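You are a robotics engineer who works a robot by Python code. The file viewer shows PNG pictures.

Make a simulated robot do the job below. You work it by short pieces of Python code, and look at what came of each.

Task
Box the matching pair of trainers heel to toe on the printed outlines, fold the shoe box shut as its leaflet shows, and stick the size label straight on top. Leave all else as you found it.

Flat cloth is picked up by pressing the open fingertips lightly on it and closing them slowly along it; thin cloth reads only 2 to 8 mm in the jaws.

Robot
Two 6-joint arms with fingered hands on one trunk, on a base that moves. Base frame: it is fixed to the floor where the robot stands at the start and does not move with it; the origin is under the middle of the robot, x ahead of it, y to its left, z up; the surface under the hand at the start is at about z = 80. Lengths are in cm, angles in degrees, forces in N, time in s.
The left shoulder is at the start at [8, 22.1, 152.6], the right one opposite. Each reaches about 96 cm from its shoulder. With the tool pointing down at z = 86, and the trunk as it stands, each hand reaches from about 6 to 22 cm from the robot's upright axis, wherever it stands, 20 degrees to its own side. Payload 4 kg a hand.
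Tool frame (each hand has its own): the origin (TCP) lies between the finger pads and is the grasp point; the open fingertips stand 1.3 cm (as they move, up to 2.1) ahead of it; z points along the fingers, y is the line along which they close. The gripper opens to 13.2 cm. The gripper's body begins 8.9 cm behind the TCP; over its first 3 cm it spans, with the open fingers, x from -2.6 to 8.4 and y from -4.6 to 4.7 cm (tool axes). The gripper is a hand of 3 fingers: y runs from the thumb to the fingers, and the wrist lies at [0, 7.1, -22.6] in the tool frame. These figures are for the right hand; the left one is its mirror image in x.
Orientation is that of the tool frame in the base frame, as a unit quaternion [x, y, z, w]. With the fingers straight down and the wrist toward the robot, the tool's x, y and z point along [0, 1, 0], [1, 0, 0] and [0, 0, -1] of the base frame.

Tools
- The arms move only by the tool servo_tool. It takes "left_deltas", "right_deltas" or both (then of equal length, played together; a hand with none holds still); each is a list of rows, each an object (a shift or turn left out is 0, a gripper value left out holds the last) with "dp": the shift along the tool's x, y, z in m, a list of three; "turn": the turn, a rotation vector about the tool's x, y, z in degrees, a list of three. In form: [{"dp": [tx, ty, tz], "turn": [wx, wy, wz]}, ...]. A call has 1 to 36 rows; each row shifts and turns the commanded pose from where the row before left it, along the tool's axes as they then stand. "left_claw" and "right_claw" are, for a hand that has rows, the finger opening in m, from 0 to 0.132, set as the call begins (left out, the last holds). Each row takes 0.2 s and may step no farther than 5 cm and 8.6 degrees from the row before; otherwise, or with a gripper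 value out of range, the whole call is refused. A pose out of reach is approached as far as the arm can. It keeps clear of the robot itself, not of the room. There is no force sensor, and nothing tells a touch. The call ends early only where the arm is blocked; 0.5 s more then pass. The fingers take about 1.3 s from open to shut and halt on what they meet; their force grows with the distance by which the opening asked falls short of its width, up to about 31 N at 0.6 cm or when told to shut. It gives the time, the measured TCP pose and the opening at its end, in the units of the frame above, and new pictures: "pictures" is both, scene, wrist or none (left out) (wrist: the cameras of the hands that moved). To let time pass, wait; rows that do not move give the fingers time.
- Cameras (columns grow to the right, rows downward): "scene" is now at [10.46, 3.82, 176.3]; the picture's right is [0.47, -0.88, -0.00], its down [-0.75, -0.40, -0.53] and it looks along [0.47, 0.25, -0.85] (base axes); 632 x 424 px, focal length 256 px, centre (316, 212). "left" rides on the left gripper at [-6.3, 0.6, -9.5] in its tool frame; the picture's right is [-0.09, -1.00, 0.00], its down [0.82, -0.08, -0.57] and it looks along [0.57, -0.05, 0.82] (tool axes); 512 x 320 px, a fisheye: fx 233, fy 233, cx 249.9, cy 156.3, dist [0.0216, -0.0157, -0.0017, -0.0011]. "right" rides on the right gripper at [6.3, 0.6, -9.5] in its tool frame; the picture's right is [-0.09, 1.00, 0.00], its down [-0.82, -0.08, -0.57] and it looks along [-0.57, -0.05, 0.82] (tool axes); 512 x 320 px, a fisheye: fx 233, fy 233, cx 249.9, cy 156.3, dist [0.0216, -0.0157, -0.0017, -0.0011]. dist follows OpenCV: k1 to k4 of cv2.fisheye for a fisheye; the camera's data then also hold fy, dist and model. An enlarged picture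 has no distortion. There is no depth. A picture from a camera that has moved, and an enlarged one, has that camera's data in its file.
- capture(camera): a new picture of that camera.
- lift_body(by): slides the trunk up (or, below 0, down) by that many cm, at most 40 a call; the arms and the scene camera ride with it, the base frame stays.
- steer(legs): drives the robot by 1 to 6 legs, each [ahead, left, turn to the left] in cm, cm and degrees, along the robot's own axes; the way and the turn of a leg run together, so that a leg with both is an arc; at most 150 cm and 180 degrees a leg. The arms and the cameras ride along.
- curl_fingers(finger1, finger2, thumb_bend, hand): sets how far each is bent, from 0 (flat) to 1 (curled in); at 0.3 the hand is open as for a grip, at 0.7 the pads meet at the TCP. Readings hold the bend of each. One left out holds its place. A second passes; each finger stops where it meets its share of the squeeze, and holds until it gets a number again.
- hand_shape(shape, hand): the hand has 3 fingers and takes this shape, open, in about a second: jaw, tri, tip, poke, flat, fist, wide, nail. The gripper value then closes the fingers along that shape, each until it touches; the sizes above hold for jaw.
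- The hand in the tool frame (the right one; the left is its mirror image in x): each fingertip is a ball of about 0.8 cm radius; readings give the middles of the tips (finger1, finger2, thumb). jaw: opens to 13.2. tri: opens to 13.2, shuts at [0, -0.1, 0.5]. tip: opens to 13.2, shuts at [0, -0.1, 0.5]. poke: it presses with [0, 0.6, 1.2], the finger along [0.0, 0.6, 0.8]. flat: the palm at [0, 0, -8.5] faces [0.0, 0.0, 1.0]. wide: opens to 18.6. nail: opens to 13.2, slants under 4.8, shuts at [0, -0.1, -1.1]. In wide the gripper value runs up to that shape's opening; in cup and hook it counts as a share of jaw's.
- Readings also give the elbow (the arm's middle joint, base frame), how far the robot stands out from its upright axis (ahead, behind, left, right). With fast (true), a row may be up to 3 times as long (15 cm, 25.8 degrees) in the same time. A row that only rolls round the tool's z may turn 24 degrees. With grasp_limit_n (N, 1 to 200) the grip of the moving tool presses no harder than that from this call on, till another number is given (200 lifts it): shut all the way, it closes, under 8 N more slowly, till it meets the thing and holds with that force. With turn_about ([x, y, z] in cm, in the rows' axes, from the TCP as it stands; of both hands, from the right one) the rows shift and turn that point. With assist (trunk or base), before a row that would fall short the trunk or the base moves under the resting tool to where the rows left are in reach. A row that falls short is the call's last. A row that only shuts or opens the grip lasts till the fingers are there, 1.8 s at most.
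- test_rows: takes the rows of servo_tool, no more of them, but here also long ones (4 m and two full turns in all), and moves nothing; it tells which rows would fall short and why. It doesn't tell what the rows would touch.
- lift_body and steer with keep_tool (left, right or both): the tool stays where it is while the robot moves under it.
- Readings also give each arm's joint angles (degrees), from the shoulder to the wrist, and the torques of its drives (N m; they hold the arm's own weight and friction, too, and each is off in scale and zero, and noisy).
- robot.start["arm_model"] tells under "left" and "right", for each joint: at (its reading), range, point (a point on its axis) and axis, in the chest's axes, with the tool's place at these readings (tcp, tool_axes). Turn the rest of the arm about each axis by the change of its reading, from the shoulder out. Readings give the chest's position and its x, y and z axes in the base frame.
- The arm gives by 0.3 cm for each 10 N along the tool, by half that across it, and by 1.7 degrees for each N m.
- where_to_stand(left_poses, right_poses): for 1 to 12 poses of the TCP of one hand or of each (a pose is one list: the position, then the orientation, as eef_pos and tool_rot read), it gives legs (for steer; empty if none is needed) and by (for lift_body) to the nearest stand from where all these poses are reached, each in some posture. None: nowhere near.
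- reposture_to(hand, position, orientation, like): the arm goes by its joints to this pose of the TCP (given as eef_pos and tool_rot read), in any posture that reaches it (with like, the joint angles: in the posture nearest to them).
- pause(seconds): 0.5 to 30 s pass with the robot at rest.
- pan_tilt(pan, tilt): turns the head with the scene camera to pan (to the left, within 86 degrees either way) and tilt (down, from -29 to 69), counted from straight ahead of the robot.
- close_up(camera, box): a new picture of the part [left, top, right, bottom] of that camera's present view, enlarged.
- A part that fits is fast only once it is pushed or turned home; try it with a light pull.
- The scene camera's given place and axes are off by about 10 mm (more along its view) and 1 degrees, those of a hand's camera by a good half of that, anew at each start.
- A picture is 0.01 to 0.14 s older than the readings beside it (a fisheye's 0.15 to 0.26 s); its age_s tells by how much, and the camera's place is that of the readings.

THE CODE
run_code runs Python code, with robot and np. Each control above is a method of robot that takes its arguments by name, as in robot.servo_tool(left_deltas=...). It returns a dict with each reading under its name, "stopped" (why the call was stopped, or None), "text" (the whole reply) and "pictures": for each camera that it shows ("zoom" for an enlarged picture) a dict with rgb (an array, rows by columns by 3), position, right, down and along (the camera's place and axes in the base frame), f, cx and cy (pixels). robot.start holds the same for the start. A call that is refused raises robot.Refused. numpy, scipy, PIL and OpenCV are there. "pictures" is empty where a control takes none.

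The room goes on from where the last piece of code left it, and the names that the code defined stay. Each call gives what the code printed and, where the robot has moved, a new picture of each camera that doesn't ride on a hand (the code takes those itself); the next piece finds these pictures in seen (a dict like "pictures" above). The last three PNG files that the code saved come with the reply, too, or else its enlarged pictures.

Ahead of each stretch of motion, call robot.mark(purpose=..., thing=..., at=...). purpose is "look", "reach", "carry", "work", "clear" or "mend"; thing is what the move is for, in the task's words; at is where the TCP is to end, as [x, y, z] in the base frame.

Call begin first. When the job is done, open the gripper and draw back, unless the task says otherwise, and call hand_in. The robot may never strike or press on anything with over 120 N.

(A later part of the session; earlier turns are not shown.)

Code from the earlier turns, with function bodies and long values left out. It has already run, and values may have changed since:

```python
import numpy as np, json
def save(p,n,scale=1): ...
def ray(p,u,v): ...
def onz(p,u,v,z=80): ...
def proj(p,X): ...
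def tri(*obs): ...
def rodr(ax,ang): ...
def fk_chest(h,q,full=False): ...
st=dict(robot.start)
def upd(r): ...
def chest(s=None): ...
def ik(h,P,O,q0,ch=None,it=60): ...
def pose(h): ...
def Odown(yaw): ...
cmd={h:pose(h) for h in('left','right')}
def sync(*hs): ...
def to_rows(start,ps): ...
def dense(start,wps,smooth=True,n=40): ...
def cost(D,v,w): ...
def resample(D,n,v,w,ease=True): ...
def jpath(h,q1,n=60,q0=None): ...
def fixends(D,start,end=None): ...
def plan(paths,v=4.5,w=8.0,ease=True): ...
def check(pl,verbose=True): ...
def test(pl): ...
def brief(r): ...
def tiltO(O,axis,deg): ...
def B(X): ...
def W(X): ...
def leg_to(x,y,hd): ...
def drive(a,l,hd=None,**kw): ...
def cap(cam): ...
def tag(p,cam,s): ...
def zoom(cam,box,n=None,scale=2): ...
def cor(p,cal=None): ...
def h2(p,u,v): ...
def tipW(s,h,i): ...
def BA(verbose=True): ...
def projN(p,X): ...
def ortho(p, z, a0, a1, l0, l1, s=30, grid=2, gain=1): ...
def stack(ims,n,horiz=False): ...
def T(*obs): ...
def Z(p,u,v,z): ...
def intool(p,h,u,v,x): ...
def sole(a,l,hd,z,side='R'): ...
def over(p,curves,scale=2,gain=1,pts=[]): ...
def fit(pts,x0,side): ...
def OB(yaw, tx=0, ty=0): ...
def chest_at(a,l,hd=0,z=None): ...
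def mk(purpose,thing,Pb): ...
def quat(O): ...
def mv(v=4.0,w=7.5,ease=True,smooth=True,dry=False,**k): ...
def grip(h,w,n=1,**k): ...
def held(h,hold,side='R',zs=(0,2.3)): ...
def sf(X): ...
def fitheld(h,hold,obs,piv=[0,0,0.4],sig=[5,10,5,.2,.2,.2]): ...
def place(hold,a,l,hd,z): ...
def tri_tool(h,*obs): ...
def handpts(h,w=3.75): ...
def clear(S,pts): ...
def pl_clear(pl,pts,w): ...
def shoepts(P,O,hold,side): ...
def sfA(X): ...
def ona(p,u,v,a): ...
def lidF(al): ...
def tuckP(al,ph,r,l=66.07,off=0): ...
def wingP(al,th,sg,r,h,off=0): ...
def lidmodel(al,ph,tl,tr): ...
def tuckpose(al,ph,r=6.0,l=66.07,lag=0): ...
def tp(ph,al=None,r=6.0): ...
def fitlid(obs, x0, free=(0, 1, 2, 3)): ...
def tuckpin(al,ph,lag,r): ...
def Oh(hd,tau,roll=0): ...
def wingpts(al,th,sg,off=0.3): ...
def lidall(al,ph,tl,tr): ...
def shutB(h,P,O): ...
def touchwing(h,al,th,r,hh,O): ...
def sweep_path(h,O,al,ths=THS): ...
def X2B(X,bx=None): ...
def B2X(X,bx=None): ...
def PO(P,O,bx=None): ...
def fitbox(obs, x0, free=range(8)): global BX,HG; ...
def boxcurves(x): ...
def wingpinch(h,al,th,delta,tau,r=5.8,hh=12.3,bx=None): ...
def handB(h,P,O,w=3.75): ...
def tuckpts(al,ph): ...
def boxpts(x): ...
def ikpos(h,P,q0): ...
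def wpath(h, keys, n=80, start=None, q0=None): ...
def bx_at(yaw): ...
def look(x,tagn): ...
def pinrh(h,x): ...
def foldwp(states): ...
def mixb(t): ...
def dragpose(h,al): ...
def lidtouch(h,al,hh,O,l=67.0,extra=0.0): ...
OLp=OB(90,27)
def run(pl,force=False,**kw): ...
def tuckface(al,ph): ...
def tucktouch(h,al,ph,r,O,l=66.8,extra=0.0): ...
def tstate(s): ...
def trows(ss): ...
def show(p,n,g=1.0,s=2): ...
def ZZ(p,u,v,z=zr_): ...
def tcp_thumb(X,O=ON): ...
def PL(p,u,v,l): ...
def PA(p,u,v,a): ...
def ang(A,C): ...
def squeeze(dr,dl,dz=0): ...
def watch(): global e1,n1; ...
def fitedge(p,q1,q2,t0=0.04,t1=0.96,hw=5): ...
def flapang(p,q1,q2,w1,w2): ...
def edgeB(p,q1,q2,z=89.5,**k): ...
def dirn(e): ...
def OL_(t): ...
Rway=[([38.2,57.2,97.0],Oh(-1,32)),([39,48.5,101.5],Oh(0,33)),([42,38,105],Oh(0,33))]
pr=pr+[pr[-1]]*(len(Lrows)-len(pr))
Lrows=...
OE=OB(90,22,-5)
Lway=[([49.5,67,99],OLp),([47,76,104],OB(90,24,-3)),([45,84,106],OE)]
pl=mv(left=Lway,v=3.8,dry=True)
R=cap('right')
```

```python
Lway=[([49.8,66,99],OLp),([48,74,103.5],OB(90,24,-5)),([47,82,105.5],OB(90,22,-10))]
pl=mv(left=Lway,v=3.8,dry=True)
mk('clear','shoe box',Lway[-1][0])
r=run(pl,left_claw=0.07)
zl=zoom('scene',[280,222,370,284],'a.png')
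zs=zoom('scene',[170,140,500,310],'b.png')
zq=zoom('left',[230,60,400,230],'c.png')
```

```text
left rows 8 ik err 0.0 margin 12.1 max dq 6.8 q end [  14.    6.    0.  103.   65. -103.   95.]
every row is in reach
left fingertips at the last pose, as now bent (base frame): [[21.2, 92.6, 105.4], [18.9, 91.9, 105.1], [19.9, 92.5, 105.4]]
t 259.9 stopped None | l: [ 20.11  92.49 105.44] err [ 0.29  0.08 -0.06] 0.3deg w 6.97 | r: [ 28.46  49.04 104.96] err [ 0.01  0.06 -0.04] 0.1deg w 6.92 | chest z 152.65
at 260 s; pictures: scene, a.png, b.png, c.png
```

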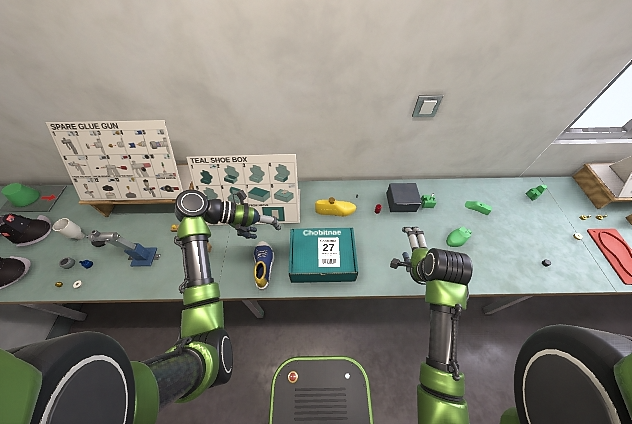

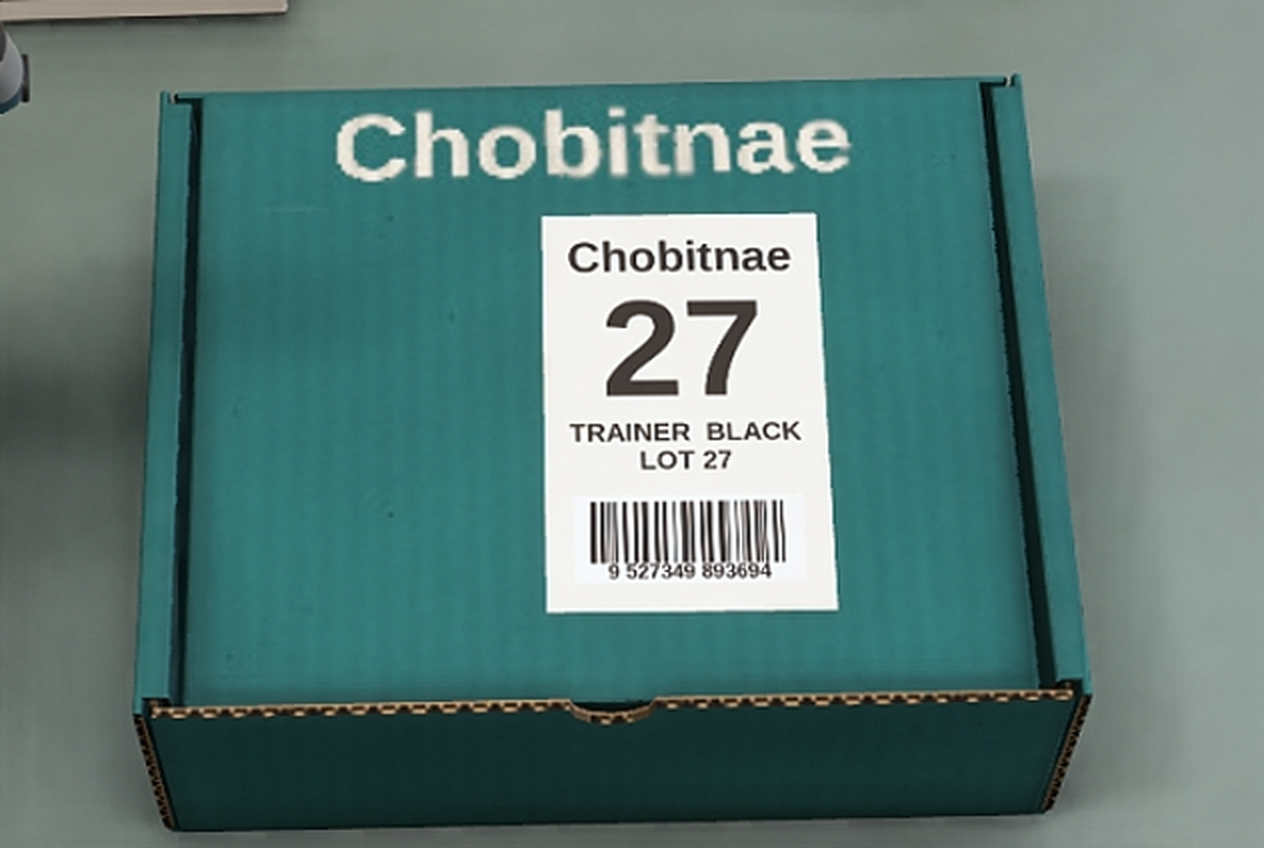

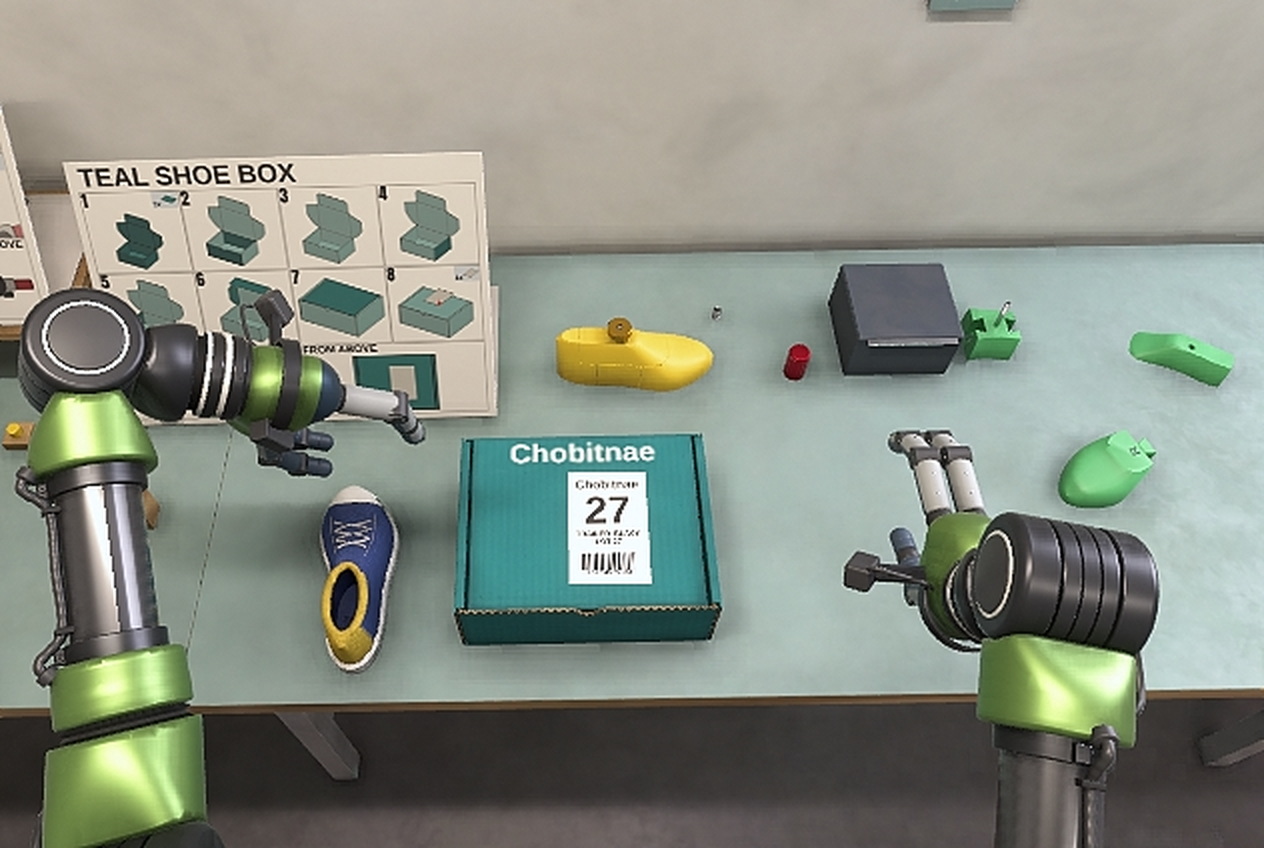

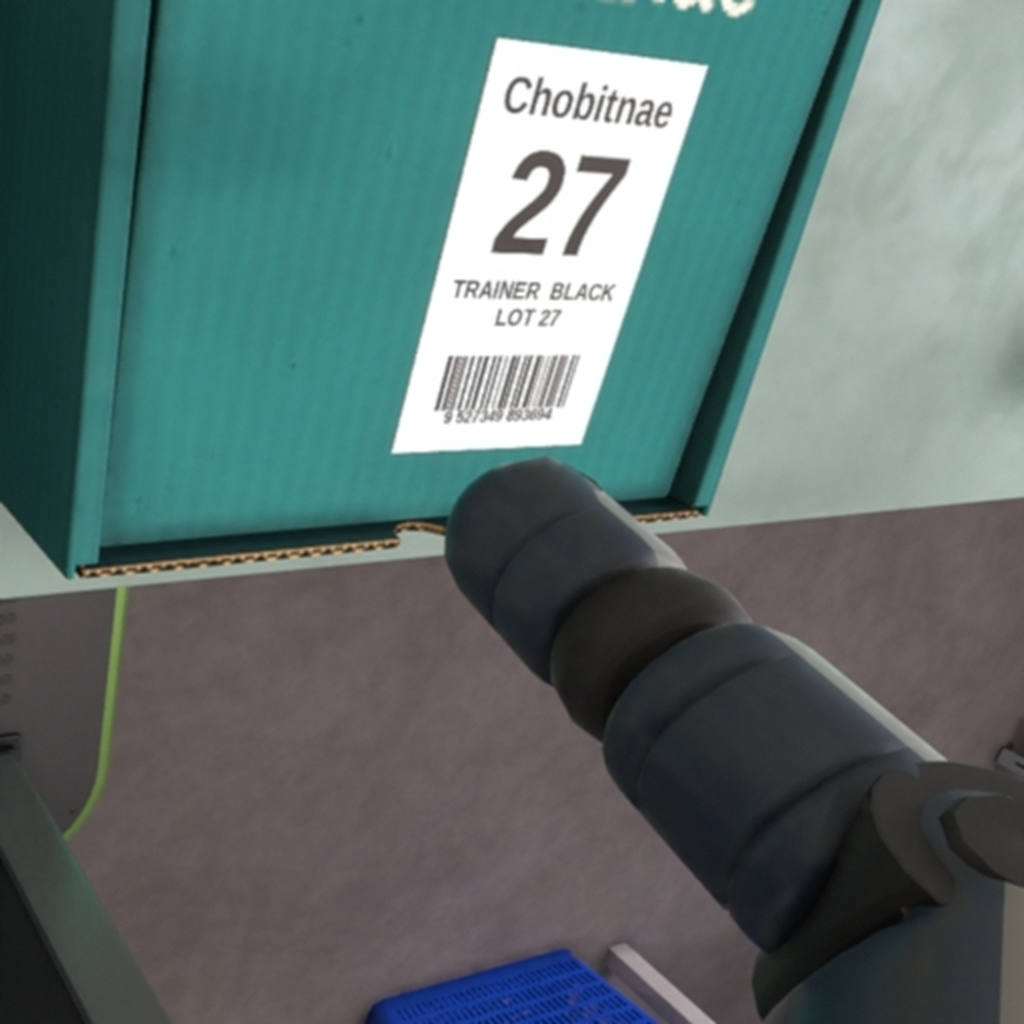

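```python
C={k:T(h2(zq,*a_),h2(zl,*b_)) for k,(a_,b_) in {'BL':((497,38),(542,216)),'BR':((708,65),(816,212)),'FR':((582,444),(838,610)),'FL':((392,453),(547,613)),'wallL':((80,572),(152,714)),'wallR':((697,513),(1070,693))}.items()}
for k,v in C.items(): print(k,v)
for nm,q1,q2,z_ in [('label far',(543,216),(815,212),89.4),('label near',(548,613),(837,610),89.0),('lid back',(205,92),(978,79),89.45)]:
    e=edgeB(zl,q1,q2,z=z_,hw=3); print(nm,e,dirn(e))
bx=np.array([Z(*h2(zl,u,v),89.45) for u,v in [(161,92),(1019,74),(1091,695),(134,715)]]); print(bx.round(2),bx.mean(0).round(2))
print('label centre',np.mean([C[k][0] for k in ('BL','BR','FR','FL')],0).round(2))
```

```text
BL (array([52.83, 65.03, 89.46]), [0.05, 0.05])
BR (array([52.79, 57.41, 89.45]), [0.06, 0.06])
FR (array([41.37, 57.52, 88.89]), [0.05, 0.05])
FL (array([41.43, 65.12, 88.87]), [0.06, 0.06])
wallL (array([38.68, 75.29, 89.41]), [0.06, 0.06])
wallR (array([38.76, 51.81, 89.52]), [0.07, 0.07])
label far (array([52.9 , 64.98]), array([52.84, 57.41])) -0.45
label near (array([41.43, 65.06]), array([41.37, 57.52])) -0.46
lid back (array([57.04, 74.54]), array([57.12, 52.51])) 0.21
[[57.09 75.79 89.45]
 [57.19 51.34 89.45]
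 [38.79 51.23 89.45]
 [38.68 75.69 89.45]] [47.93 63.51 89.45]
label centre [47.1  61.27 89.17]
at 260 s; pictures: none, as the robot has not moved
```

Request:
hand_in()

```text
Handed in.
```

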